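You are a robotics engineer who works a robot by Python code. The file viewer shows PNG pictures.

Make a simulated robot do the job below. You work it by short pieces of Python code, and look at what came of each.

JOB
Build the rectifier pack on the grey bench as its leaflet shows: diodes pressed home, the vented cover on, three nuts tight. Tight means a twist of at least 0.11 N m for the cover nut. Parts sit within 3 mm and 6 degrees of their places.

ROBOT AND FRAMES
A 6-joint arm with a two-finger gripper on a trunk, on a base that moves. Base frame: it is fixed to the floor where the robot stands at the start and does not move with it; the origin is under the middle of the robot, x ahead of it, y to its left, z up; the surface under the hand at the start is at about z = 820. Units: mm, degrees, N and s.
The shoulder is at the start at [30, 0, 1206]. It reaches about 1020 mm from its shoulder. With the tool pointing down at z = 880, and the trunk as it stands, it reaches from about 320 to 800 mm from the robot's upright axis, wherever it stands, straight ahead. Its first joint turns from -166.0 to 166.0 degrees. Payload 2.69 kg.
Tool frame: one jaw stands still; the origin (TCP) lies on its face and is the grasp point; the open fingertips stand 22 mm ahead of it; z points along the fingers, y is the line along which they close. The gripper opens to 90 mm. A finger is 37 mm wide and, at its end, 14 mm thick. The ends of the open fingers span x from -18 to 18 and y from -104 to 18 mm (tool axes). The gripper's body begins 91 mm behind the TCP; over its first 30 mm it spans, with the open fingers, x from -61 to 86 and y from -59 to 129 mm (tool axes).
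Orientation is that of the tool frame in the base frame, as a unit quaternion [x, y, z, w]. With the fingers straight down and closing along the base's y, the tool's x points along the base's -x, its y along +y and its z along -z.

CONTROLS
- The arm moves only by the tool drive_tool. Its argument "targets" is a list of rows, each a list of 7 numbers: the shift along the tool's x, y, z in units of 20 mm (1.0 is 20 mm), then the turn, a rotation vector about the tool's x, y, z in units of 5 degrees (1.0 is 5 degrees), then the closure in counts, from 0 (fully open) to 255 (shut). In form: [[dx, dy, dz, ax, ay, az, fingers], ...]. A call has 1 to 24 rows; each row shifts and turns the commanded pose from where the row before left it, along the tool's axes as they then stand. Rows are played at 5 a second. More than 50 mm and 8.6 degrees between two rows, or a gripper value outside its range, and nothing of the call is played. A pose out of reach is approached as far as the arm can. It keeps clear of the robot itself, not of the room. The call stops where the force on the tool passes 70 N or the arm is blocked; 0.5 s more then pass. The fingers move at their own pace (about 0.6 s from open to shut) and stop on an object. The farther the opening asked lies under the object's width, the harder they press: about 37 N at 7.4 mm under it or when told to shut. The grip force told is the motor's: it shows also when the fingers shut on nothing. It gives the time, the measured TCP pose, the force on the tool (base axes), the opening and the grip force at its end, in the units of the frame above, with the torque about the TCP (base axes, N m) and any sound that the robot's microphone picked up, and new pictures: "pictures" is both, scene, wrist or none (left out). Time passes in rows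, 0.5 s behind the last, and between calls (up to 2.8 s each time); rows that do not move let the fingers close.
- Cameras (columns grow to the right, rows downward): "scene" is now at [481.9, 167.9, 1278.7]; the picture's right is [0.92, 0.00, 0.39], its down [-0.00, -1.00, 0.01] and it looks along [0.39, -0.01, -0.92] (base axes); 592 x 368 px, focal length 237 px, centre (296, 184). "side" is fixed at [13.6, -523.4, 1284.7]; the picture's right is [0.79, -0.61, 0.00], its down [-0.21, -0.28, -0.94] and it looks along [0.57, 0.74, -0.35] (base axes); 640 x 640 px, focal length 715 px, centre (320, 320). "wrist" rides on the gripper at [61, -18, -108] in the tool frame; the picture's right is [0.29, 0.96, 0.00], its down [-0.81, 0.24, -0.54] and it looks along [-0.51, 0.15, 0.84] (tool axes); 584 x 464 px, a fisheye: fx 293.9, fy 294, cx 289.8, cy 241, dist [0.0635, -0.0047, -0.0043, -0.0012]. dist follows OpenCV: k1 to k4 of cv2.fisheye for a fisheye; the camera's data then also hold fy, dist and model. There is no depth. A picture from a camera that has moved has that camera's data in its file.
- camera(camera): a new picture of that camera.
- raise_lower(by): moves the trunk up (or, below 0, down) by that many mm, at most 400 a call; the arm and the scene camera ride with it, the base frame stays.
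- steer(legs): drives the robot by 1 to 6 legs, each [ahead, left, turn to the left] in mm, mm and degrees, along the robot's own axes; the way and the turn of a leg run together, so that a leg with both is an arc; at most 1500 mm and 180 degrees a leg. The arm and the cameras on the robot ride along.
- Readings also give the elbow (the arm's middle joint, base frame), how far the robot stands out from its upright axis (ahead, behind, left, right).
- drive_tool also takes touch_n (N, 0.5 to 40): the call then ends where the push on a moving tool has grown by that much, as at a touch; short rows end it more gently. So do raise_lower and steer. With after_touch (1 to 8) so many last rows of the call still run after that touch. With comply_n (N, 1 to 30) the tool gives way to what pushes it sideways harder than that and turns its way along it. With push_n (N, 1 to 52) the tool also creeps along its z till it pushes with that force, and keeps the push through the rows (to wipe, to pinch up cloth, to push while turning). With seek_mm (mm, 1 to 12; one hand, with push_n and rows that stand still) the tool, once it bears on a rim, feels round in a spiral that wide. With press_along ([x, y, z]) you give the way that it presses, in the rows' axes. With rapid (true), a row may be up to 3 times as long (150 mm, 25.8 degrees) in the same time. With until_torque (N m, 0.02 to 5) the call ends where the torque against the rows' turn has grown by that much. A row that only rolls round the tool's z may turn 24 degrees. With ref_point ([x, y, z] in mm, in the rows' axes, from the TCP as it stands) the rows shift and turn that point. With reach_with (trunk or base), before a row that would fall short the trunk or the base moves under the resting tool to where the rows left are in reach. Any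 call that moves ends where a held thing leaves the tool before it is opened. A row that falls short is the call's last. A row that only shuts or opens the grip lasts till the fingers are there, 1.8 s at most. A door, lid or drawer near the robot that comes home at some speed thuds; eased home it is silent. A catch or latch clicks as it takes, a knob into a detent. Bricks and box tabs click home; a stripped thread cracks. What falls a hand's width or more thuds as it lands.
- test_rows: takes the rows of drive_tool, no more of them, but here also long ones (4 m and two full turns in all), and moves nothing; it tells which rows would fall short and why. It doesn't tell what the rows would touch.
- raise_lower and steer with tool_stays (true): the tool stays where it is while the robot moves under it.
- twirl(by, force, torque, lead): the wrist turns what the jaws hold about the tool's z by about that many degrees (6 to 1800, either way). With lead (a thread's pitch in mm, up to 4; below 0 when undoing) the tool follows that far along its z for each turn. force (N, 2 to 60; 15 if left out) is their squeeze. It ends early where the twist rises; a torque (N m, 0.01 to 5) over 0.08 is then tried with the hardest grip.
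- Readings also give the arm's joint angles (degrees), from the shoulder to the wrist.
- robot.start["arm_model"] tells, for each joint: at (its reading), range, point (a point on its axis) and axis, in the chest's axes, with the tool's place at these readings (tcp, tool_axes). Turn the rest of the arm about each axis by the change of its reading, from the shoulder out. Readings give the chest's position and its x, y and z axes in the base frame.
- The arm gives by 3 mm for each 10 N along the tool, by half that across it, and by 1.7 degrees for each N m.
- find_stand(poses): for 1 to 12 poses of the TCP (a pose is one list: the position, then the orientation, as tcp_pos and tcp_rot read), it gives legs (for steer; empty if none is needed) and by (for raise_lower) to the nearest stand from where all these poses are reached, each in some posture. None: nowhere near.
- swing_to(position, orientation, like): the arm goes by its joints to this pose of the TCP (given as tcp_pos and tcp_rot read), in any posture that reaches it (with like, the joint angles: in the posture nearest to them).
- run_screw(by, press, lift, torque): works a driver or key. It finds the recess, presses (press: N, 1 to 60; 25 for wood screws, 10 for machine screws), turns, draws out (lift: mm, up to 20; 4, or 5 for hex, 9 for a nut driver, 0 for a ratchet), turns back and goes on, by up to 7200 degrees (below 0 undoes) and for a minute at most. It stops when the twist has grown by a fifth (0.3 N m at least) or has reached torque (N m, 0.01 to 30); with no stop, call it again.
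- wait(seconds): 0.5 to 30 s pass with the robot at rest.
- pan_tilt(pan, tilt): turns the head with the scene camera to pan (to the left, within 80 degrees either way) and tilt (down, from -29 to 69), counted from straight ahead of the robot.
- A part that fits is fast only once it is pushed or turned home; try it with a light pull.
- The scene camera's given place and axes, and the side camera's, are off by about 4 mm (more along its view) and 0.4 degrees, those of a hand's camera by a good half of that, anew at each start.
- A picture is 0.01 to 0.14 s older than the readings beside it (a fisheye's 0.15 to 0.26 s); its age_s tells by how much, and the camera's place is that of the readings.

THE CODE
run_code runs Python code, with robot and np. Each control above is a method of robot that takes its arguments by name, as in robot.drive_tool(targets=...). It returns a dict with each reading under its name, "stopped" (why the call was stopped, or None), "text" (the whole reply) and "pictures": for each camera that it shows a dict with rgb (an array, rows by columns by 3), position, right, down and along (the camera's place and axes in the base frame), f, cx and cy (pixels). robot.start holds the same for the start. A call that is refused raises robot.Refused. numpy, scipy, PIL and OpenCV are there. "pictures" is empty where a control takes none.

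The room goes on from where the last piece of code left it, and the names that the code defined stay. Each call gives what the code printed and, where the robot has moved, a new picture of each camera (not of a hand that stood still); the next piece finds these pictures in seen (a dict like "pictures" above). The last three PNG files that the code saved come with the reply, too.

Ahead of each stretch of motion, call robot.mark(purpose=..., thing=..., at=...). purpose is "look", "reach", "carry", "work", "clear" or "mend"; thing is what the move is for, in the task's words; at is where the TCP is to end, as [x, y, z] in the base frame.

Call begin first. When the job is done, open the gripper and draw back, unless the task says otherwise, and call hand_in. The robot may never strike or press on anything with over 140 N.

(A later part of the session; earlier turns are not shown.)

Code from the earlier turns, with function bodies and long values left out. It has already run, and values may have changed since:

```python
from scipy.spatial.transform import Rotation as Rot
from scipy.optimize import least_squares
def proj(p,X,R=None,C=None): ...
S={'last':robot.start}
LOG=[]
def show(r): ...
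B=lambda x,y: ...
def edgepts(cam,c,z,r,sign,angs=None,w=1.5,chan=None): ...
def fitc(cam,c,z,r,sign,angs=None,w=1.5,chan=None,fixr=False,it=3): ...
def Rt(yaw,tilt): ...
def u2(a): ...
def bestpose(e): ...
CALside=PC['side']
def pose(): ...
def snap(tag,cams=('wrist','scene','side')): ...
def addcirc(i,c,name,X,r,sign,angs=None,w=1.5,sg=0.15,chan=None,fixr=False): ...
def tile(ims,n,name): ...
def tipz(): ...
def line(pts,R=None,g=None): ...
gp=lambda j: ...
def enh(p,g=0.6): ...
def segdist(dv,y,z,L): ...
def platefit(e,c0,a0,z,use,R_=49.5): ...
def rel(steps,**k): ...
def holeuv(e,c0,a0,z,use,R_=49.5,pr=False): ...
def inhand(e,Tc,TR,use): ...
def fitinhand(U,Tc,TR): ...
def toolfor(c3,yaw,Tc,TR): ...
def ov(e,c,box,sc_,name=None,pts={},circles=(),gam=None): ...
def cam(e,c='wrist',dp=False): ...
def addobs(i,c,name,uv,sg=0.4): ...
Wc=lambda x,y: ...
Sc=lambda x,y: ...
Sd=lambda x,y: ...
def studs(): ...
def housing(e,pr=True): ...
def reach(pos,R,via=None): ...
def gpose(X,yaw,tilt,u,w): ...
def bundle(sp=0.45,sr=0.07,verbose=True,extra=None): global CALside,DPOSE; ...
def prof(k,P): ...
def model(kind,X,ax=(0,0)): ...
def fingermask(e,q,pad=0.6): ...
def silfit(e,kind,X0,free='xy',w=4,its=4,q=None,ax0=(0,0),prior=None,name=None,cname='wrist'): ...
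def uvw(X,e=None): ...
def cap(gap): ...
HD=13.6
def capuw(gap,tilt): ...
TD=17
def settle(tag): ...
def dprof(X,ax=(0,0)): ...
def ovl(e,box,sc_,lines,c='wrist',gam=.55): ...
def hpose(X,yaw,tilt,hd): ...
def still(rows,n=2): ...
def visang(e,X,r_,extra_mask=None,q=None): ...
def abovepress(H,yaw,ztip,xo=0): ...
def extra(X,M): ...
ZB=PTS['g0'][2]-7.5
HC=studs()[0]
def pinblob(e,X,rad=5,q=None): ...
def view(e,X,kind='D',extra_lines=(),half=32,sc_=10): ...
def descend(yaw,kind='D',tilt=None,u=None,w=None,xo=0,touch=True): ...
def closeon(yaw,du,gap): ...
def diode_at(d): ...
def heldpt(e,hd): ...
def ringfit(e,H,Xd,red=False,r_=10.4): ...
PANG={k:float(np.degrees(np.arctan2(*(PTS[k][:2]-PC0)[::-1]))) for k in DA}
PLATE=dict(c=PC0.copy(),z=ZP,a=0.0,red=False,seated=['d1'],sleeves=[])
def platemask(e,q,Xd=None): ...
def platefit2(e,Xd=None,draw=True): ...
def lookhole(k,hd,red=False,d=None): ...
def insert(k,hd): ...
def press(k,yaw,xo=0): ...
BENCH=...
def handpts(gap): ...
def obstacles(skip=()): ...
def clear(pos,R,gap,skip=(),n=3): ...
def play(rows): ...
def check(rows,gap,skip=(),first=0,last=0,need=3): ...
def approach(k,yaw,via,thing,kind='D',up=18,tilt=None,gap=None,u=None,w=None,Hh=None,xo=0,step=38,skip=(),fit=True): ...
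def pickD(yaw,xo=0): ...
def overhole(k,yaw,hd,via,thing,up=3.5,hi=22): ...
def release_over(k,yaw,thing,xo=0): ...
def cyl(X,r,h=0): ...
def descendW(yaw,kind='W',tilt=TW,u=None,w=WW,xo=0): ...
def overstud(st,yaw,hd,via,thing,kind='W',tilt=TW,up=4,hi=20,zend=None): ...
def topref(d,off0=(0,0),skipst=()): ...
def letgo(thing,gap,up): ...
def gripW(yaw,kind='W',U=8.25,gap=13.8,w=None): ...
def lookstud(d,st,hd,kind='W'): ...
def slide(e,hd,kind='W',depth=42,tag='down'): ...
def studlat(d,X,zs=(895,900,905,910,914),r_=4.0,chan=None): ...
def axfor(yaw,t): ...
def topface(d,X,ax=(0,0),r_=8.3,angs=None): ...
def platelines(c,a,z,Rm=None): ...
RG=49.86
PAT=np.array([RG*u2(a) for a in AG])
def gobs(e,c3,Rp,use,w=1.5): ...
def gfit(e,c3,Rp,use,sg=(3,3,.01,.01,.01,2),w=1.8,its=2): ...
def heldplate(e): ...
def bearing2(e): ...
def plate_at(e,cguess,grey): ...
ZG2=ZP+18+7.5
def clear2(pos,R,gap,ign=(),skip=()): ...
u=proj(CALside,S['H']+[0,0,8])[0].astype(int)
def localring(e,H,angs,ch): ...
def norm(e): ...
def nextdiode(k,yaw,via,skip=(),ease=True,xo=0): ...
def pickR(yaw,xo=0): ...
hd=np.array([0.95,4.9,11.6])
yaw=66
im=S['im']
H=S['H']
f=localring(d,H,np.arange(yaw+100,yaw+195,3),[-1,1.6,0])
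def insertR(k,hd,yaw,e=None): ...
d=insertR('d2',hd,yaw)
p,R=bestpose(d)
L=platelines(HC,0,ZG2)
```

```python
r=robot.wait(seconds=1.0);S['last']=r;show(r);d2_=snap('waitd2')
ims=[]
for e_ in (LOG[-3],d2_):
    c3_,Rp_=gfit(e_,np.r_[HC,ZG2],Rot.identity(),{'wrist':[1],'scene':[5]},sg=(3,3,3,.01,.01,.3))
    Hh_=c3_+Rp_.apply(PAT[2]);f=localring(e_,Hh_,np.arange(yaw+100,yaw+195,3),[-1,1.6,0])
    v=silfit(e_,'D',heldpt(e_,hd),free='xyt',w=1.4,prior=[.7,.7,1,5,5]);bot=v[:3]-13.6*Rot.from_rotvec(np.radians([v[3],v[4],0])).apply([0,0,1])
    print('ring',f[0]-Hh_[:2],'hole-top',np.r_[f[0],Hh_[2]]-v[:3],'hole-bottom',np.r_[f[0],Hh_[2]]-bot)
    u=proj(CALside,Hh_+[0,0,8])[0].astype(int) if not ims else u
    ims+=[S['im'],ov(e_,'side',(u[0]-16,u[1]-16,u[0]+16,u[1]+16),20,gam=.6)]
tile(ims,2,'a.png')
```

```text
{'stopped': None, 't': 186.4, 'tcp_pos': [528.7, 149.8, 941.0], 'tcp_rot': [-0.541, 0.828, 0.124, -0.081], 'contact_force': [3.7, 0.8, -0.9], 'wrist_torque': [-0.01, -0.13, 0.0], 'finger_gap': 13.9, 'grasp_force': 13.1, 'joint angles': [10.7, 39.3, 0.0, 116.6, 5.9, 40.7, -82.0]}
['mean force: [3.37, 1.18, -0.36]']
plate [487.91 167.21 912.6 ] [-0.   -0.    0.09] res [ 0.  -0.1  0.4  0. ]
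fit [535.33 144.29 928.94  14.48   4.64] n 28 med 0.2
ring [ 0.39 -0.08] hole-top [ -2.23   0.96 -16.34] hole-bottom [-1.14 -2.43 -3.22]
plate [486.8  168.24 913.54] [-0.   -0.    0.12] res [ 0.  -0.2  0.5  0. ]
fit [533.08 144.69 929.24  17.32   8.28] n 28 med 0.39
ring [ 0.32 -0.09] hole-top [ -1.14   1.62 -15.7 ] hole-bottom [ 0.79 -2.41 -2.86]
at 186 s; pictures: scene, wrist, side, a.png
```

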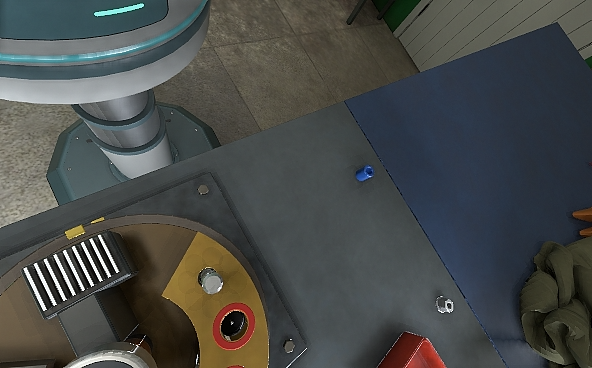

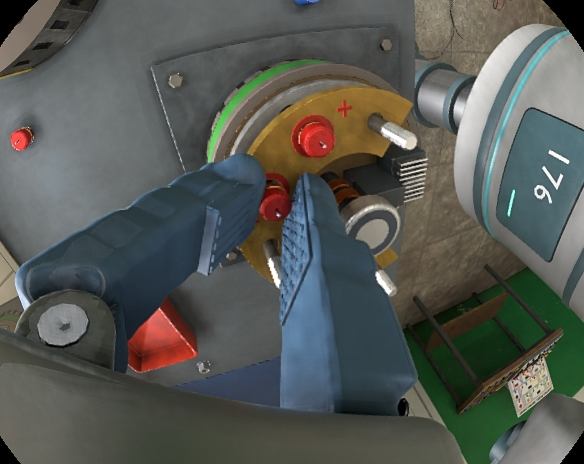

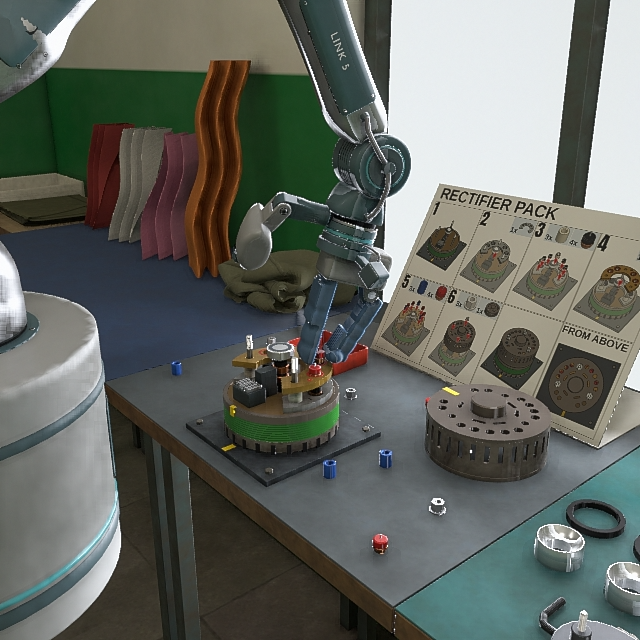

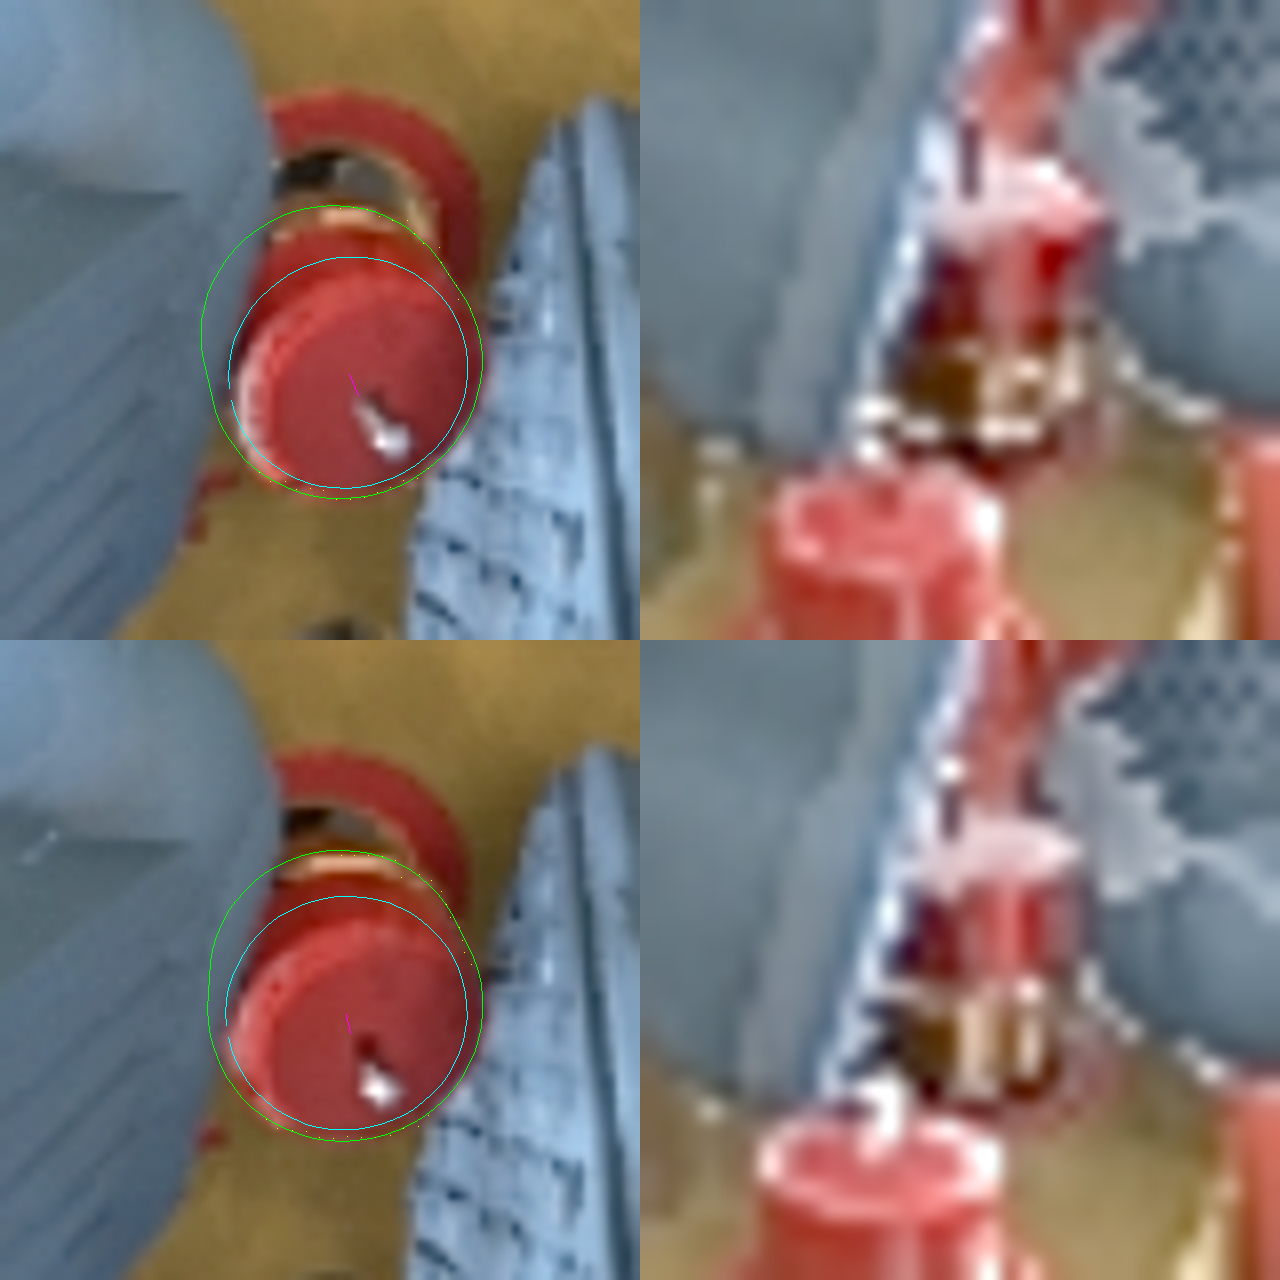

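```python
S['Xd'][2]=S['H'][2]+HD+2.0
d=insertR('d2',hd,yaw,e=(0.55,0.2))
```

```text
stopped in row 4:  [0.1, -0.2, -0.4] 13.9
fit [532.78 145.84 928.6    0.     0.  ] n 30 med 0.38
in hand: outline [ 1.34  5.03 11.6 ] pin [ 1.04  5.42 11.6 ]
plate [-1.04  0.65] yaw -0.38 {'d1': 38, 'd2': 15, 'd4': 0, 'd5': 0} res 0.1
hole - diode [-0.78 -0.09] height 2.7727646580303826
went down 0.6421657959475624
local ring - diode [-0.79  0.22] (np.float64(0.04963303587138945), 32)
at 188 s; pictures: scene, wrist, side, a.png
```

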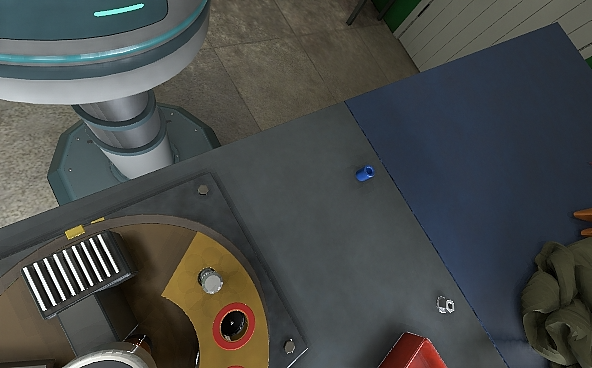

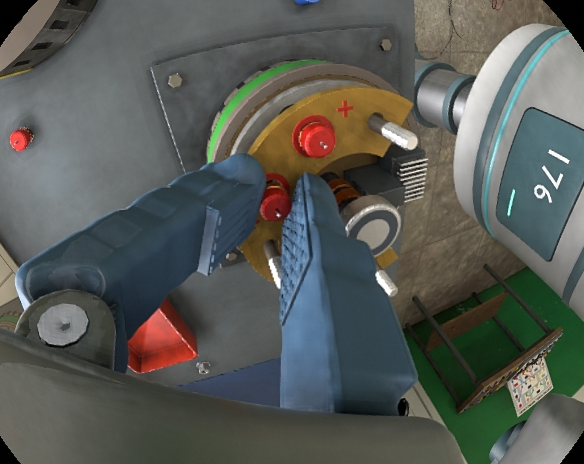

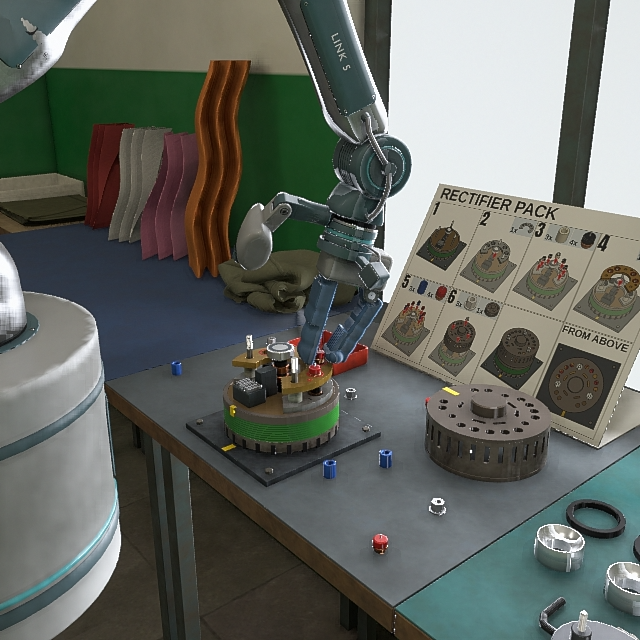

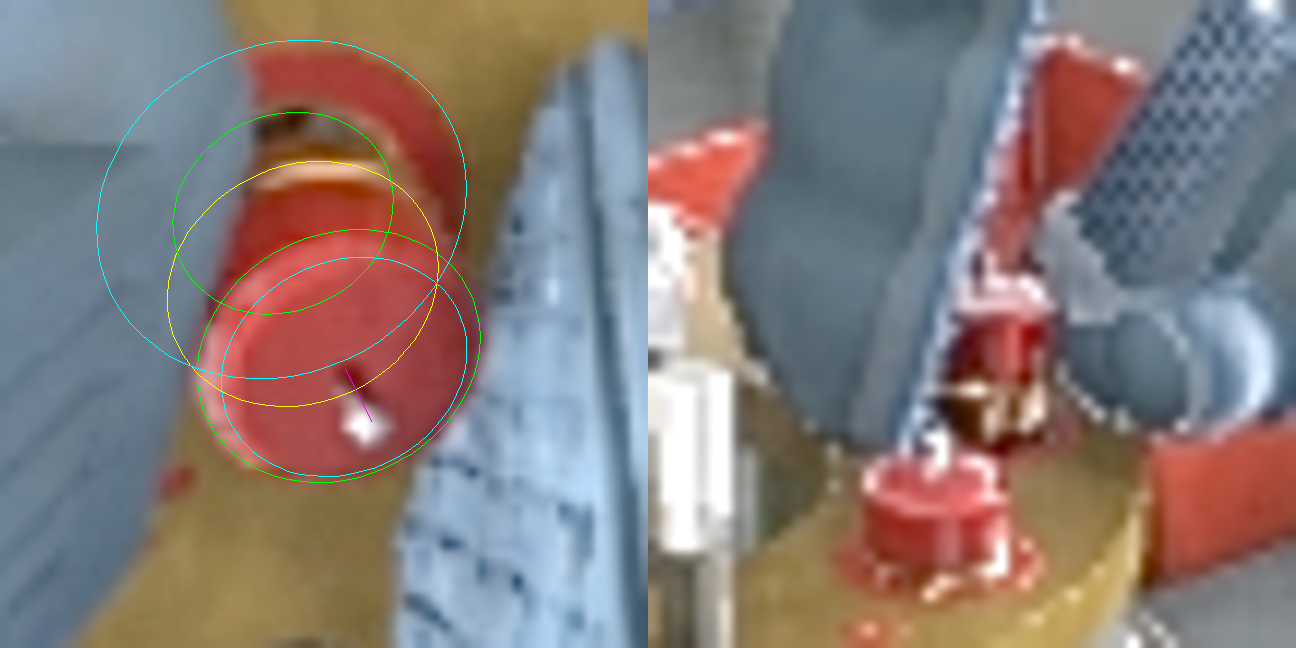

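```python
d=release_over('d2',yaw,'red diode')
```

```text
plate [-0.02  0.1 ] yaw 0.07 {'d1': 40, 'd2': 23, 'd4': 0, 'd5': 0} res 0.1
hole in hand frame [-0.71 -3.95 46.72] [9.0, 31.3, 0.0, 127.2, -0.1, 21.3, -74.6] None
at 190 s; pictures: scene, wrist, side, a.png
```

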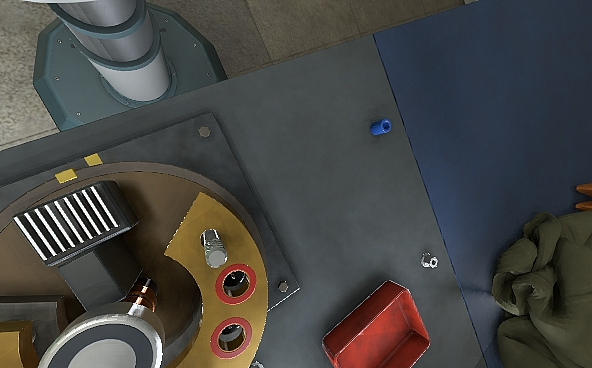

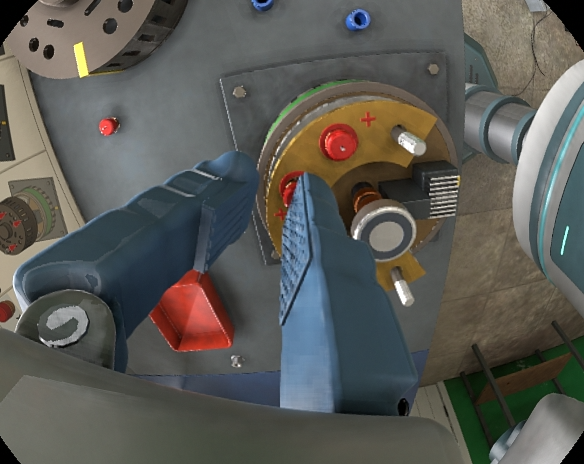

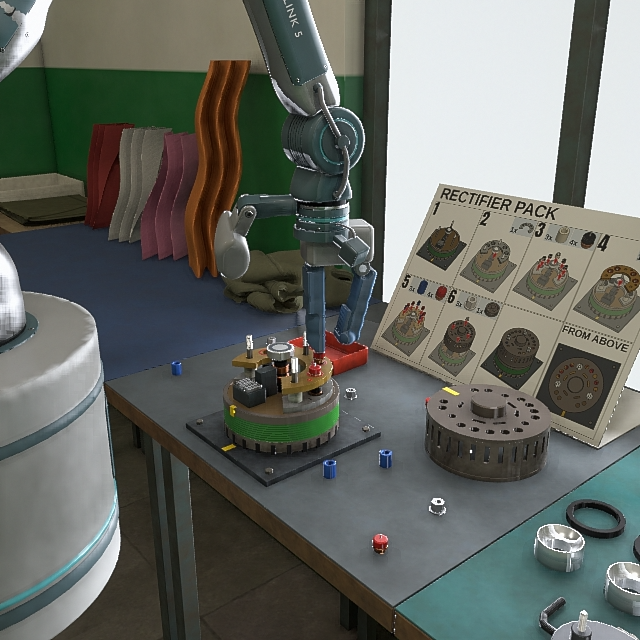

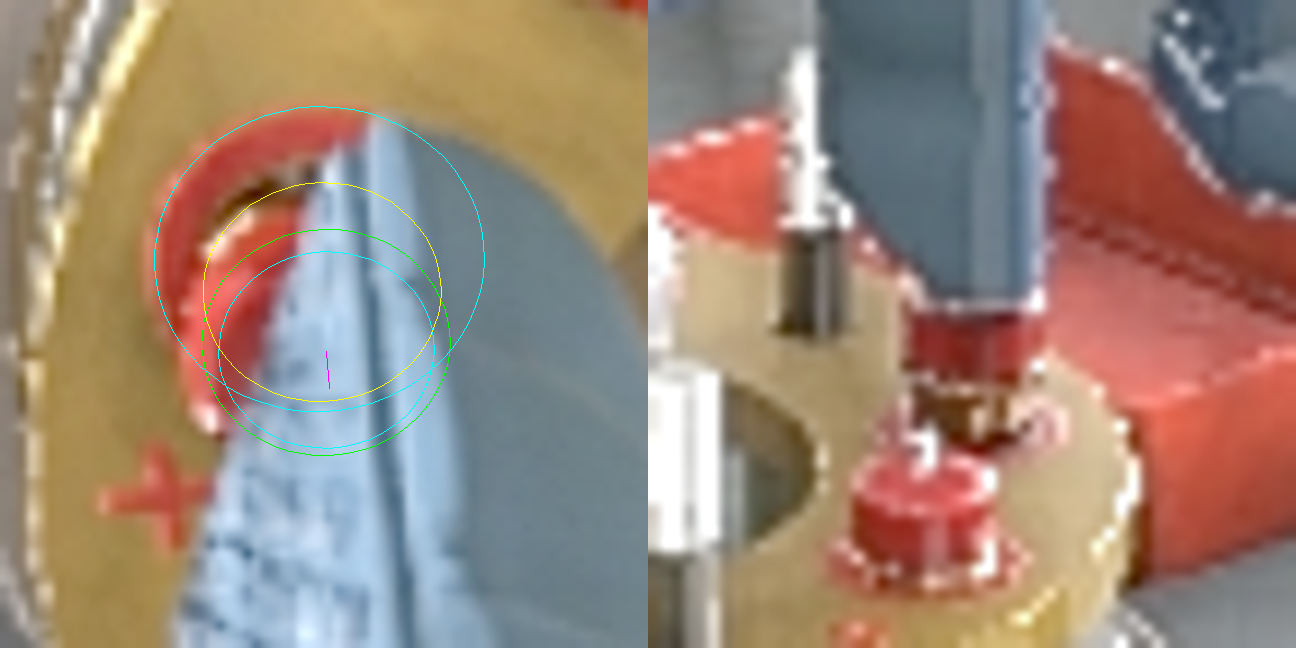

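```python
S['H']=S['H']+0.5*u2(yaw-90)
d=press('d2',yaw);ov(d,'side',(225,315,345,435),6,'a.png',gam=.7)
```

```text
['heard: snap'] stopped in row 13: TCP over plate 38.29485061955995 (first diode 38.8)
at 193 s; pictures: scene, wrist, side, a.png
```

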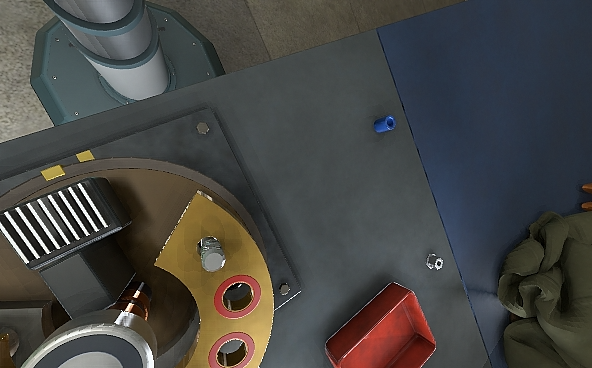

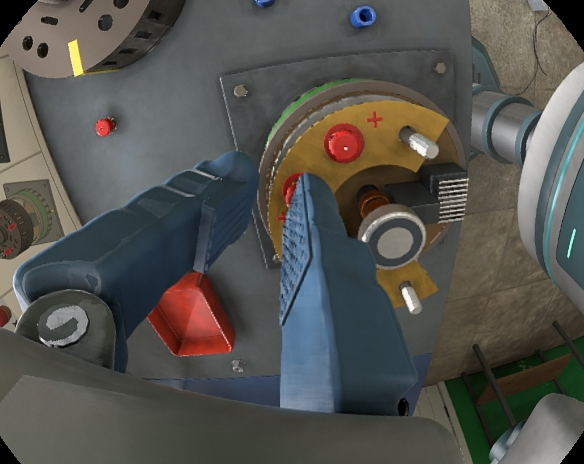

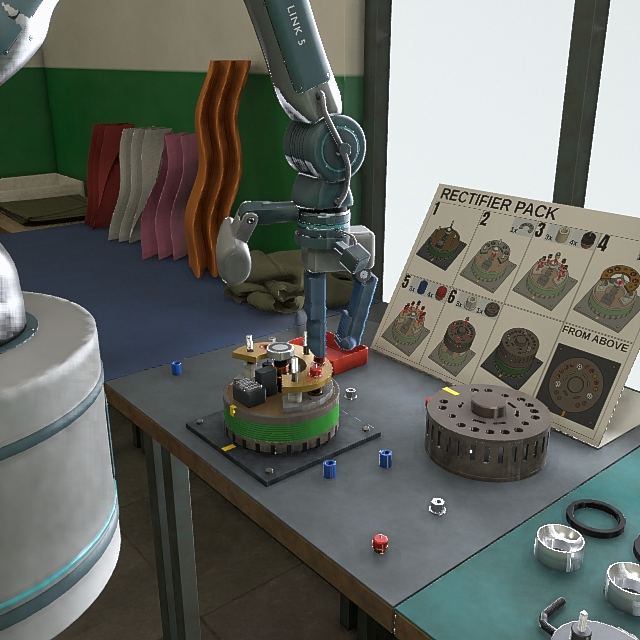

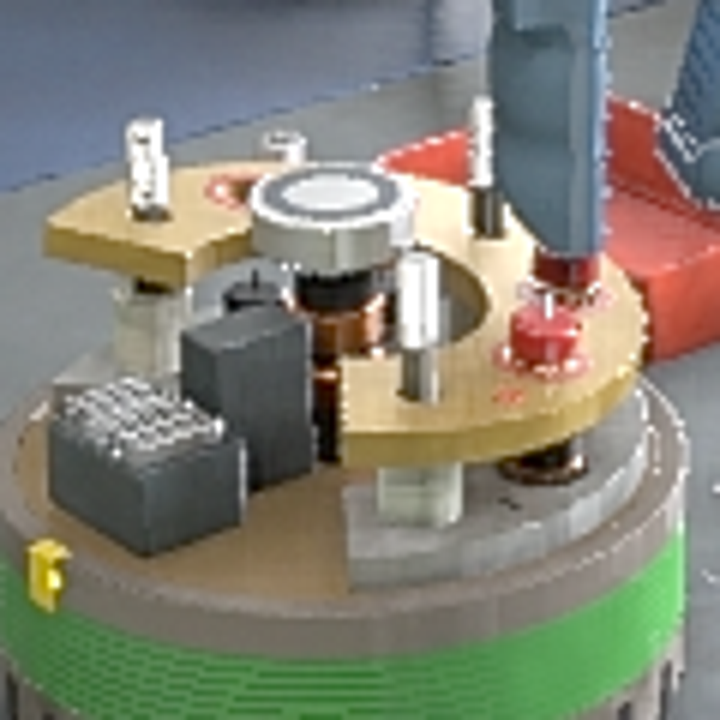

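```python
PLATE['seated']=['d1','d2'];S['more']['d2']=(HC+50*u2(PANG['d2'])[:2],7.6,ZG2,ZG2+8.6)
yaw=88
d=nextdiode('R1',yaw,lambda p,R,pg,Rg:[(p+[0,-1,26],R),(np.array([490,50,972.]),Rt(76,9)),(pg+[4,12,85],Rg)])
```

```text
[(5.9, 'd2'), (7.3, 'd2'), (9.7, 'd2'), (14.1, 'SF'), (28.5, 'bearing'), (24.2, 'SR'), (40.3, 'SR'), (65.2, 'gp2'), (92.6, 'gp2'), (99.0, 'N1'), (90.6, 'N1'), (74.8, 'N1'), (55.2, 'N1'), (44.8, 'N1'), (44.8, 'N1'), (44.8, 'N1')]
rows 16 least clearance (10.8, 'SF', 3) every row is in reach
None []
fit [427.56 -89.59 830.88   0.     0.  ] n 40 med 0.2
offset from plan [-0.27  1.73 -1.03] pin [-0.26  0.08  0.  ]
at 196 s; pictures: scene, wrist, side, a.png
```

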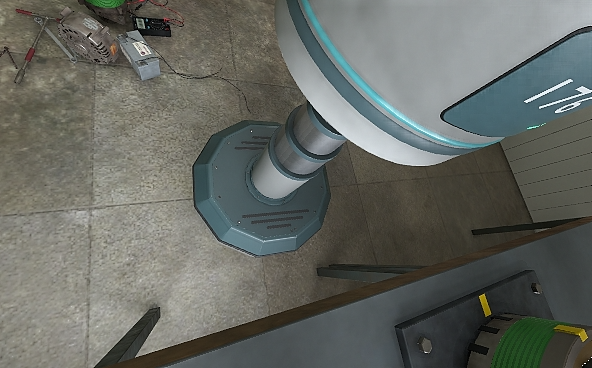

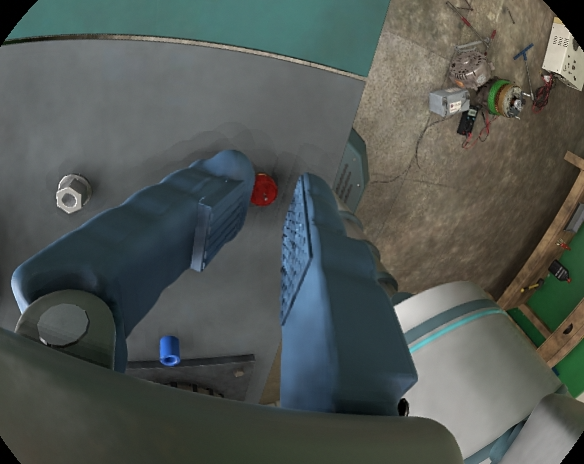

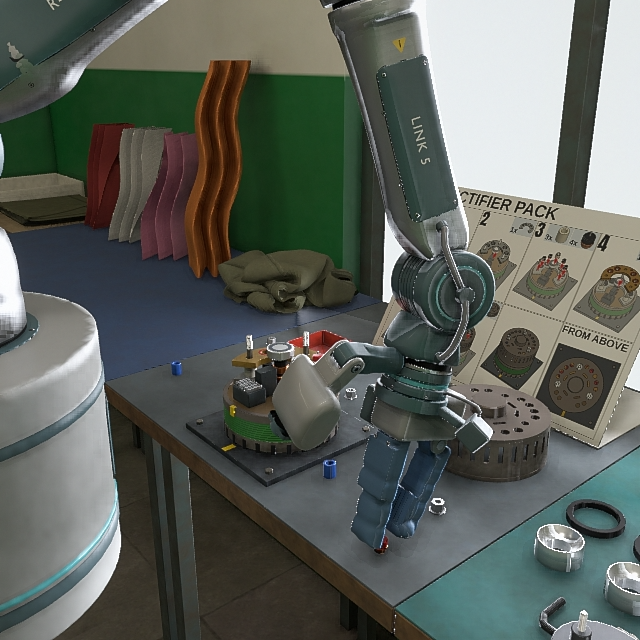

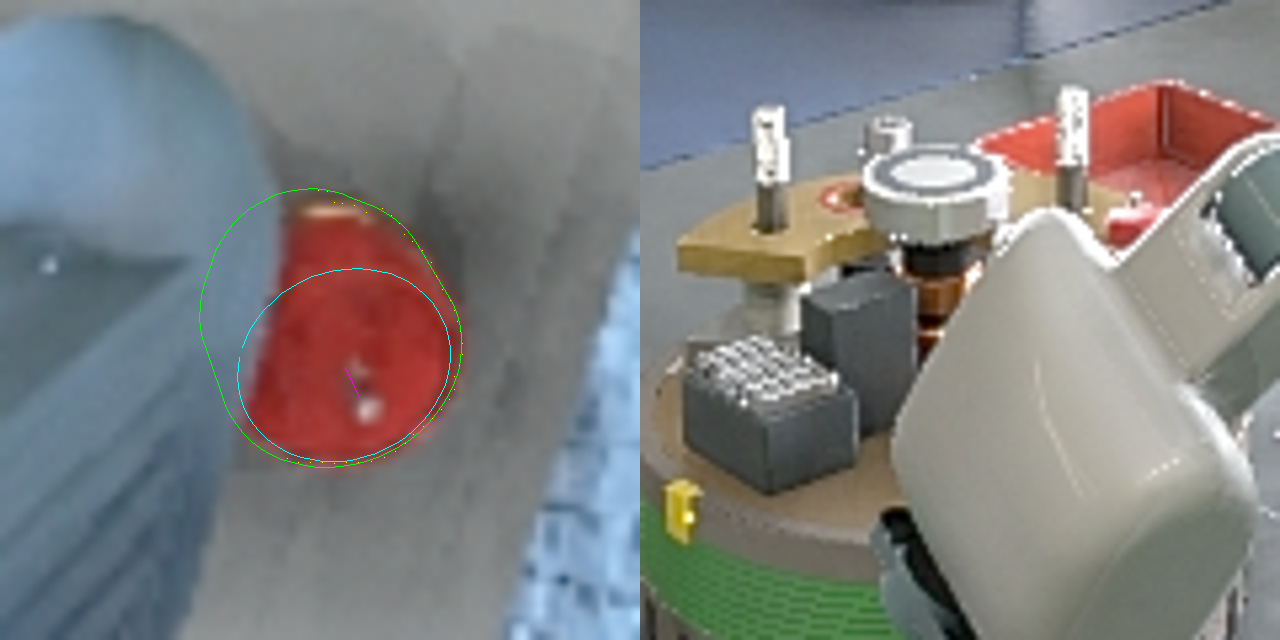

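```python
UD=4.85;S['v']=S['v']+[-0.3,0.08,0]
def pickR(yaw,xo=0):
    d=descend(yaw,xo=xo);X0=np.r_[S['v'][:2],ZB+HD];v=silfit(d,'D',X0,w=3)[:3];v=silfit(d,'D',v,w=2)[:3];im1=S['im'];hx=uvw(v);hp=uvw(pinblob(d,v,rad=4)[0]);print('before closing',hx,'pin',hp);du=hx[1]-UD+0.05
    if abs(du)>2.3 or np.linalg.norm(hx-hp)>1.5: im1.save('a.png');raise RuntimeError('check')
    d=closeon(yaw,max(du,0),11.6);hd=np.array([hx[0],4.85,11.6]);v=silfit(d,'D',heldpt(d,hd),w=1.6,prior=[.7,.7,1,1,1])[:3];print('in hand',uvw(v),'pin',uvw(pinblob(d,v,rad=4)[0]));hd=(hd+uvw(v))/2
    tile([im1,view(d,heldpt(d,hd))],2,'a.png');return d,hd
d,hd=pickR(yaw);print(hd)
```

```text
stopped in row 8: th [-0.2, -1.4, 1.2] [-0.01, -0.01, -0.05] dz 0.6194656129517853
fit [428.41 -89.33 830.88   0.     0.  ] n 48 med 0.29
fit [428.41 -89.33 830.88   0.     0.  ] n 48 med 0.3
before closing [ 0.12  5.69 12.11] pin [ 0.63  6.52 12.11]
gap 14.4 grip 14.0 [-0.7, -0.9, 0.9] None
fit [428.5  -89.04 830.47   0.     0.  ] n 31 med 0.2
in hand [ 0.19  4.95 11.6 ] pin [ 0.07  4.88 11.6 ]
[ 0.16  4.9  11.6 ]
at 200 s; pictures: scene, wrist, side, a.png
```

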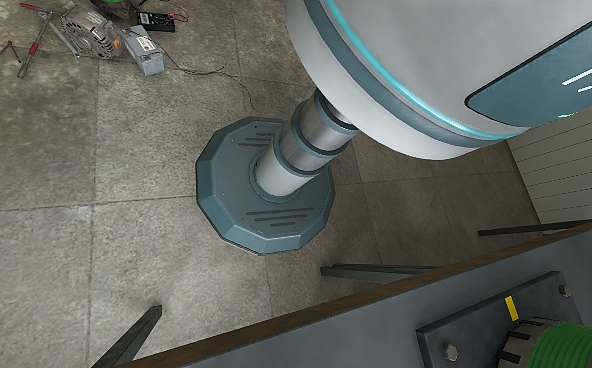

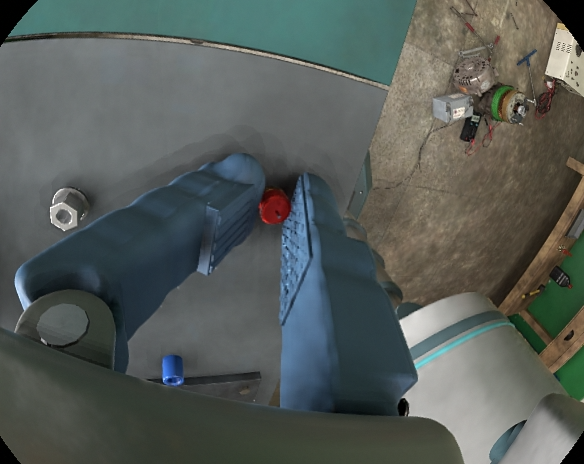

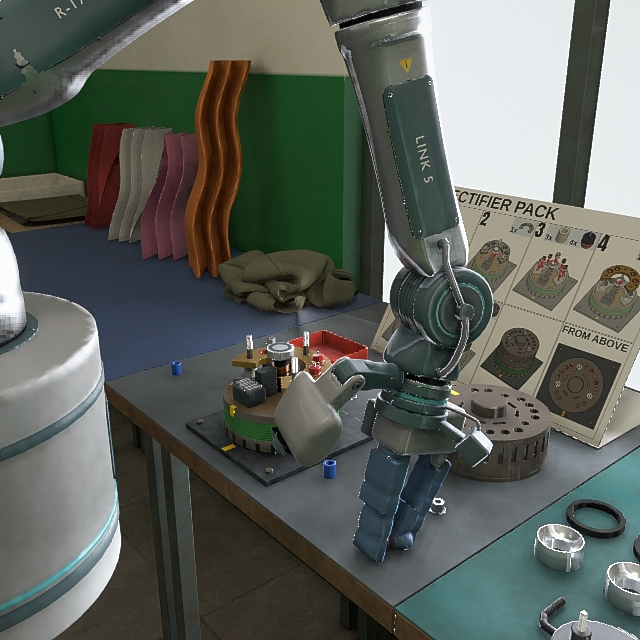

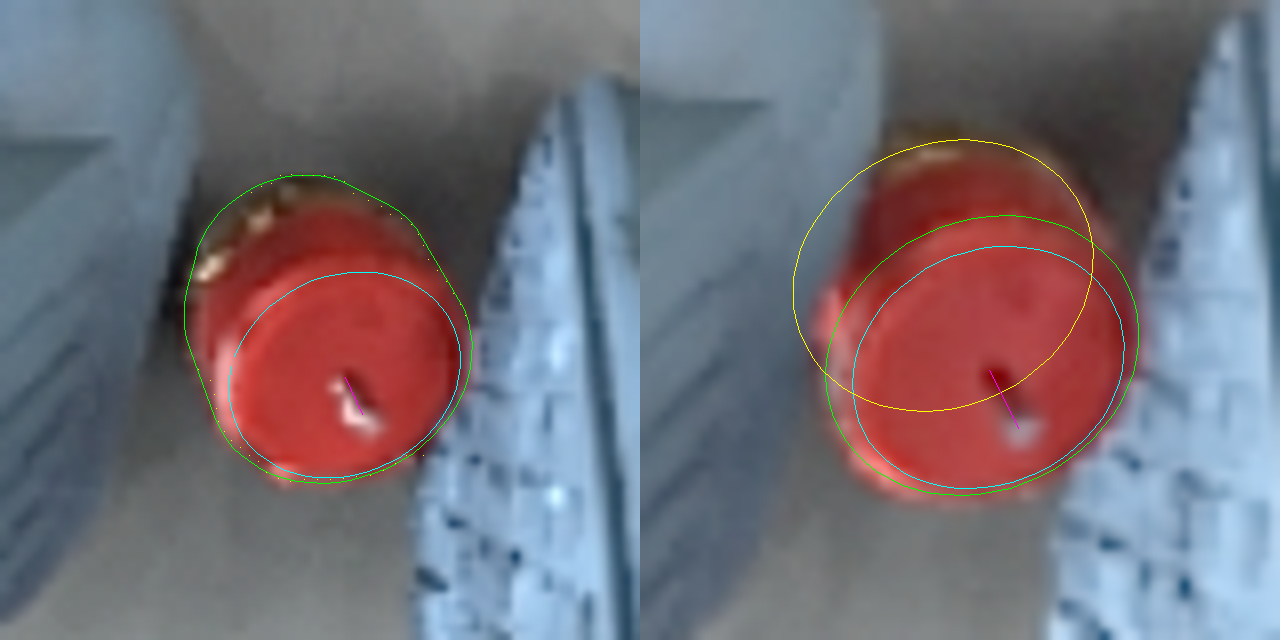

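```python
del BENCH['R1'];p,R=pose();yaw=133
def overR(k,yaw,hd,via):
    d=overhole(k,yaw,hd,via,'red diode',hi=30,up=4.5)
    im=S['im'];f=localring(d,S['H'],np.arange(yaw+100,yaw+195,3),[-1,1.6,0]);print('local ring - diode',f[0]-S['Xd'][:2],f[2:]);im.save('a.png');return d
d=overR('d4',yaw,hd,lambda pg,Rg:[(p+[2,4,55],R),(np.array([470,40,975.]),Rt(106,TD)),(np.array([514,180,986.]),Rg)])
```

```text
rows 15 least clearance (5.8, 'SF', 12) every row is in reach
None 14.4 [-4.5, 36.8, 0.0, 121.7, -17.7, 35.9, -112.6]
fit [524.64 201.81 931.73   0.     0.  ] n 30 med 0.24
in hand: outline [ 0.15  5.12 11.6 ] pin [ 1.35  5.69 11.6 ]
plate [-1.5  -0.52] yaw 0.02 {'d1': 35, 'd2': 37, 'd4': 12, 'd5': 17} res 0.07
hole - diode [-2.35  0.66] height 5.899153288476441
local ring - diode [-2.22  0.64] (np.float64(0.11122060194080063), 32)
at 204 s; pictures: scene, wrist, side, a.png
```

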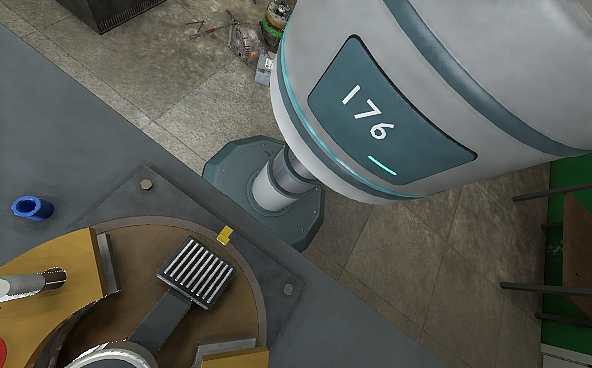

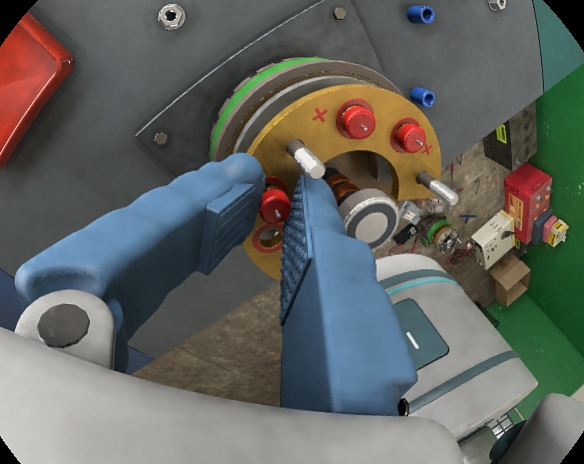

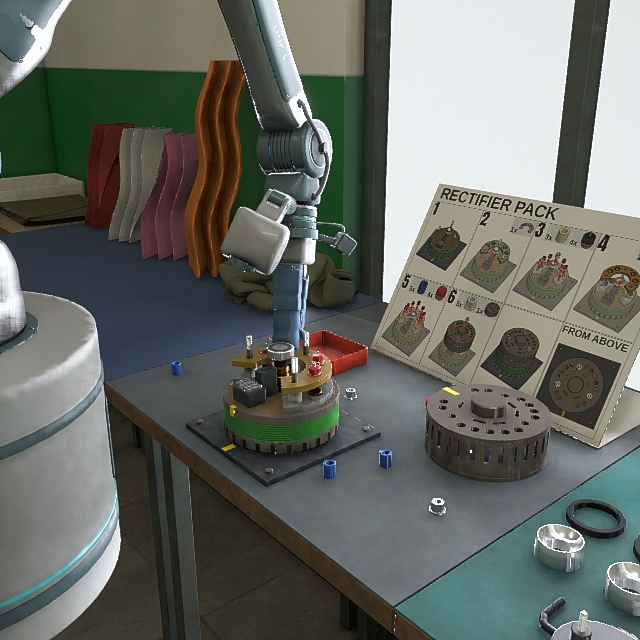

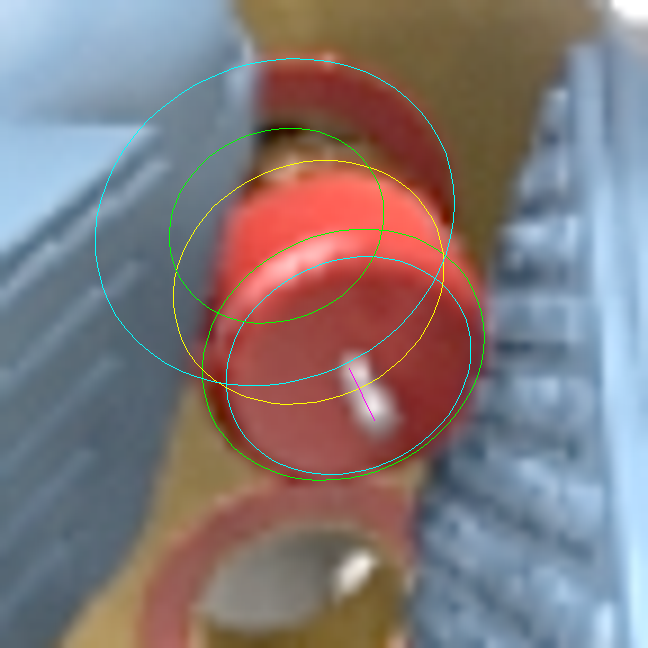

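```python
def zfit(d,k):
    q=cam(d);C=np.array(q['position']);E=S['E'].copy();H0=S['H'];c0=H0[:2]-50*u2(PANG[k])[:2]
    Kk=[min(PANG,key=lambda kk:np.linalg.norm(e_[:2]-c0-50*u2(PANG[kk])[:2])) for e_ in E]
    def f(x):
        P=C+(E-C)*(PLATE['z']+x[3]-C[2])/(PLATE['z']-C[2])
        return np.r_[np.linalg.norm(P[:,:2]-np.array([x[:2]+RG*u2(PANG[kk]+x[2])[:2] for kk in Kk]),axis=1)-x[4],x[2]*.15,x[3]*.1,(x[4]-10.5)*2]
    o=least_squares(f,[*c0,0,0,10.5],loss='cauchy',f_scale=.15);x=o.x;H=np.r_[x[:2]+RG*u2(PANG[k]+x[2])[:2],PLATE['z']+x[3]]
    print('z err',round(x[3],2),'ring r',round(x[4],2),'hole - diode',(H-S['Xd'])[:2],'height',round(S['Xd'][2]-HD-H[2],2));return H
H=zfit(d,'d4');print(topref(d,(-1.5,-.5)))
```

```text
z err 0.33 ring r 10.43 hole - diode [-2.15  0.59] height 5.57
bearing [ 0.01 -0.44] 14.67 0.13 60
bearing [-0.04 -0.54] 9.43 0.1 72
[-0.02 -0.49]
at 204 s; pictures: none, as the robot has not moved
```

```python
d=insertR('d4',hd,yaw,e=(-2.2,0.62))
```

```text
stopped in row 7:  [-1.0, 1.7, -0.6] 14.4
fit [522.79 202.74 928.47   0.     0.  ] n 32 med 0.34
in hand: outline [ 0.09  5.11 11.6 ] pin [ 1.46  5.65 11.6 ]
plate [-1.33 -0.39] yaw 0.16 {'d1': 38, 'd2': 39, 'd4': 14, 'd5': 17} res 0.1
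hole - diode [-0.44 -0.03] height 2.6389097164461646
went down 3.2602435720302765
local ring - diode [-0.39  0.07] (np.float64(0.10263816656719715), 32)
at 206 s; pictures: scene, wrist, side, a.png
```

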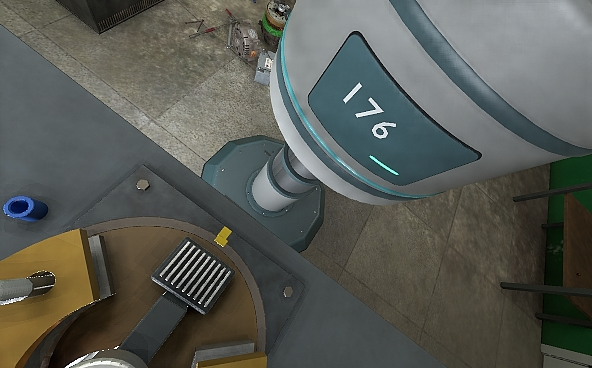

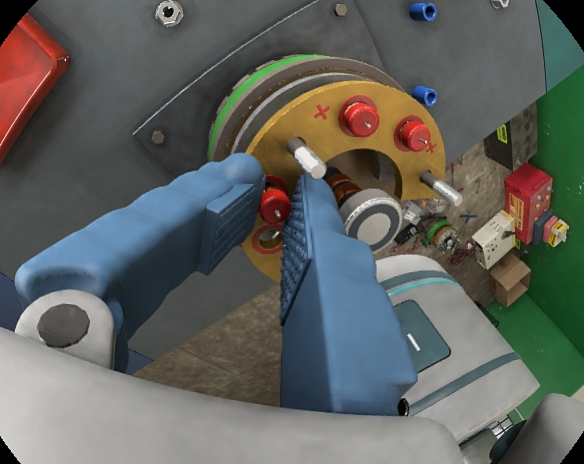

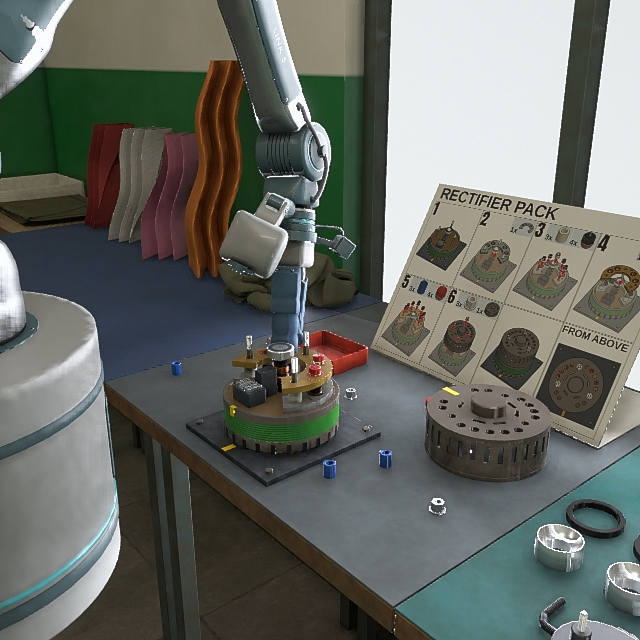

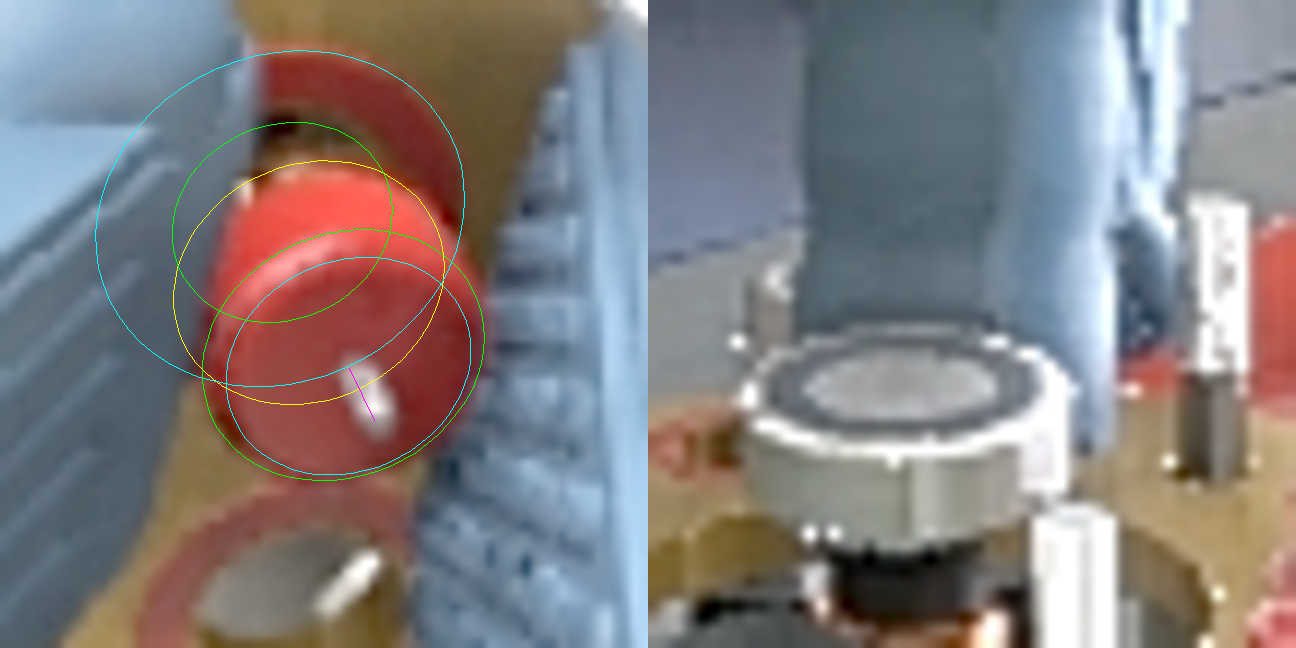

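```python
d=release_over('d4',yaw,'red diode',xo=-1.5)
```

```text
plate [-0.73  0.22] yaw -0.07 {'d1': 37, 'd2': 39, 'd4': 28, 'd5': 3} res 0.1
hole in hand frame [ 0.61 -3.68 47.13] [0.5, 30.1, 0.0, 130.1, 0.3, 19.7, -133.9] None
at 208 s; pictures: scene, wrist, side, a.png
```

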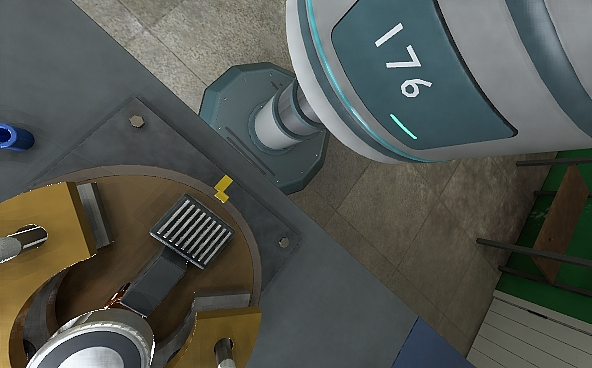

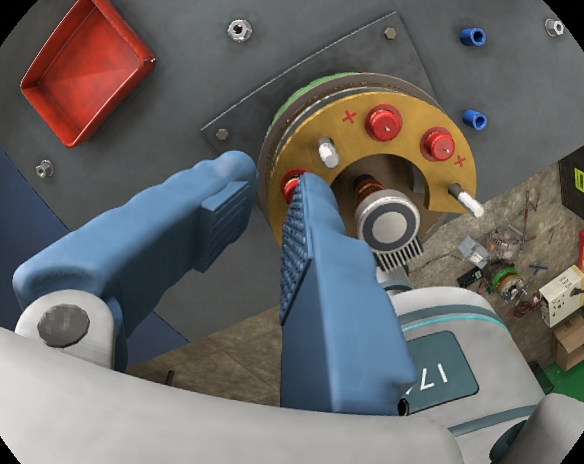

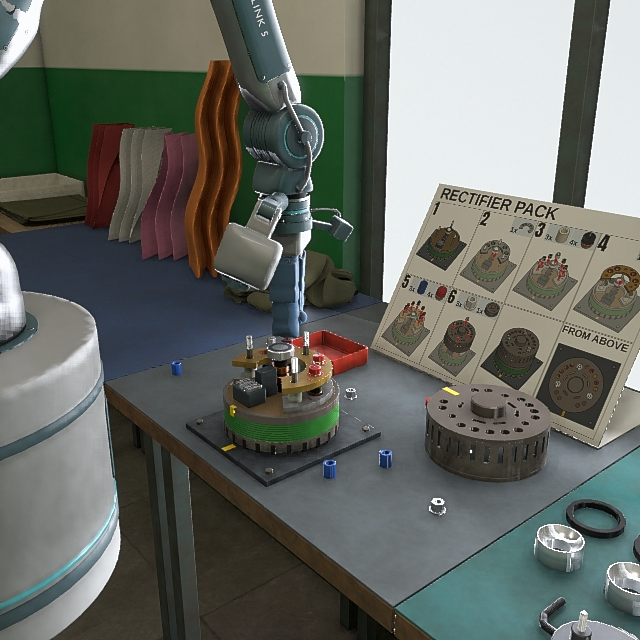

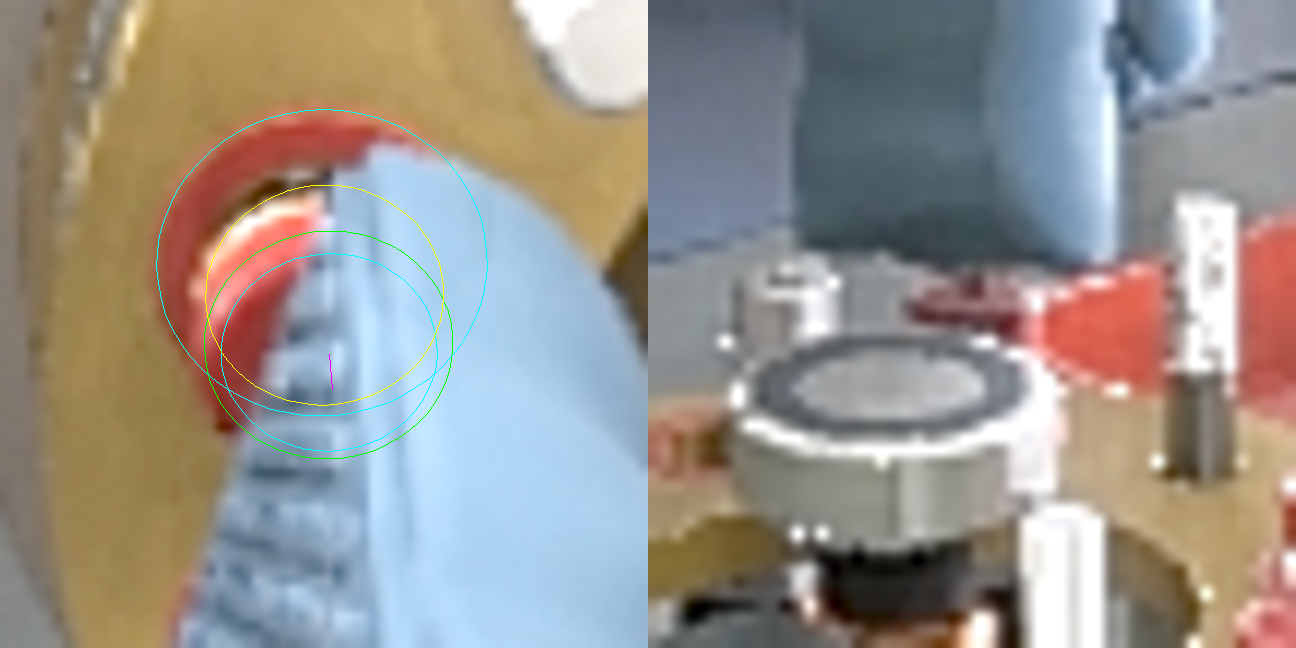

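```python
d=press('d4',yaw,xo=-1);ov(d,'side',(225,315,345,435),6,'a.png',gam=.7)
```

```text
['heard: snap'] stopped in row 13: TCP over plate 38.81797757622826 (first diode 38.8)
at 211 s; pictures: scene, wrist, side, a.png
```

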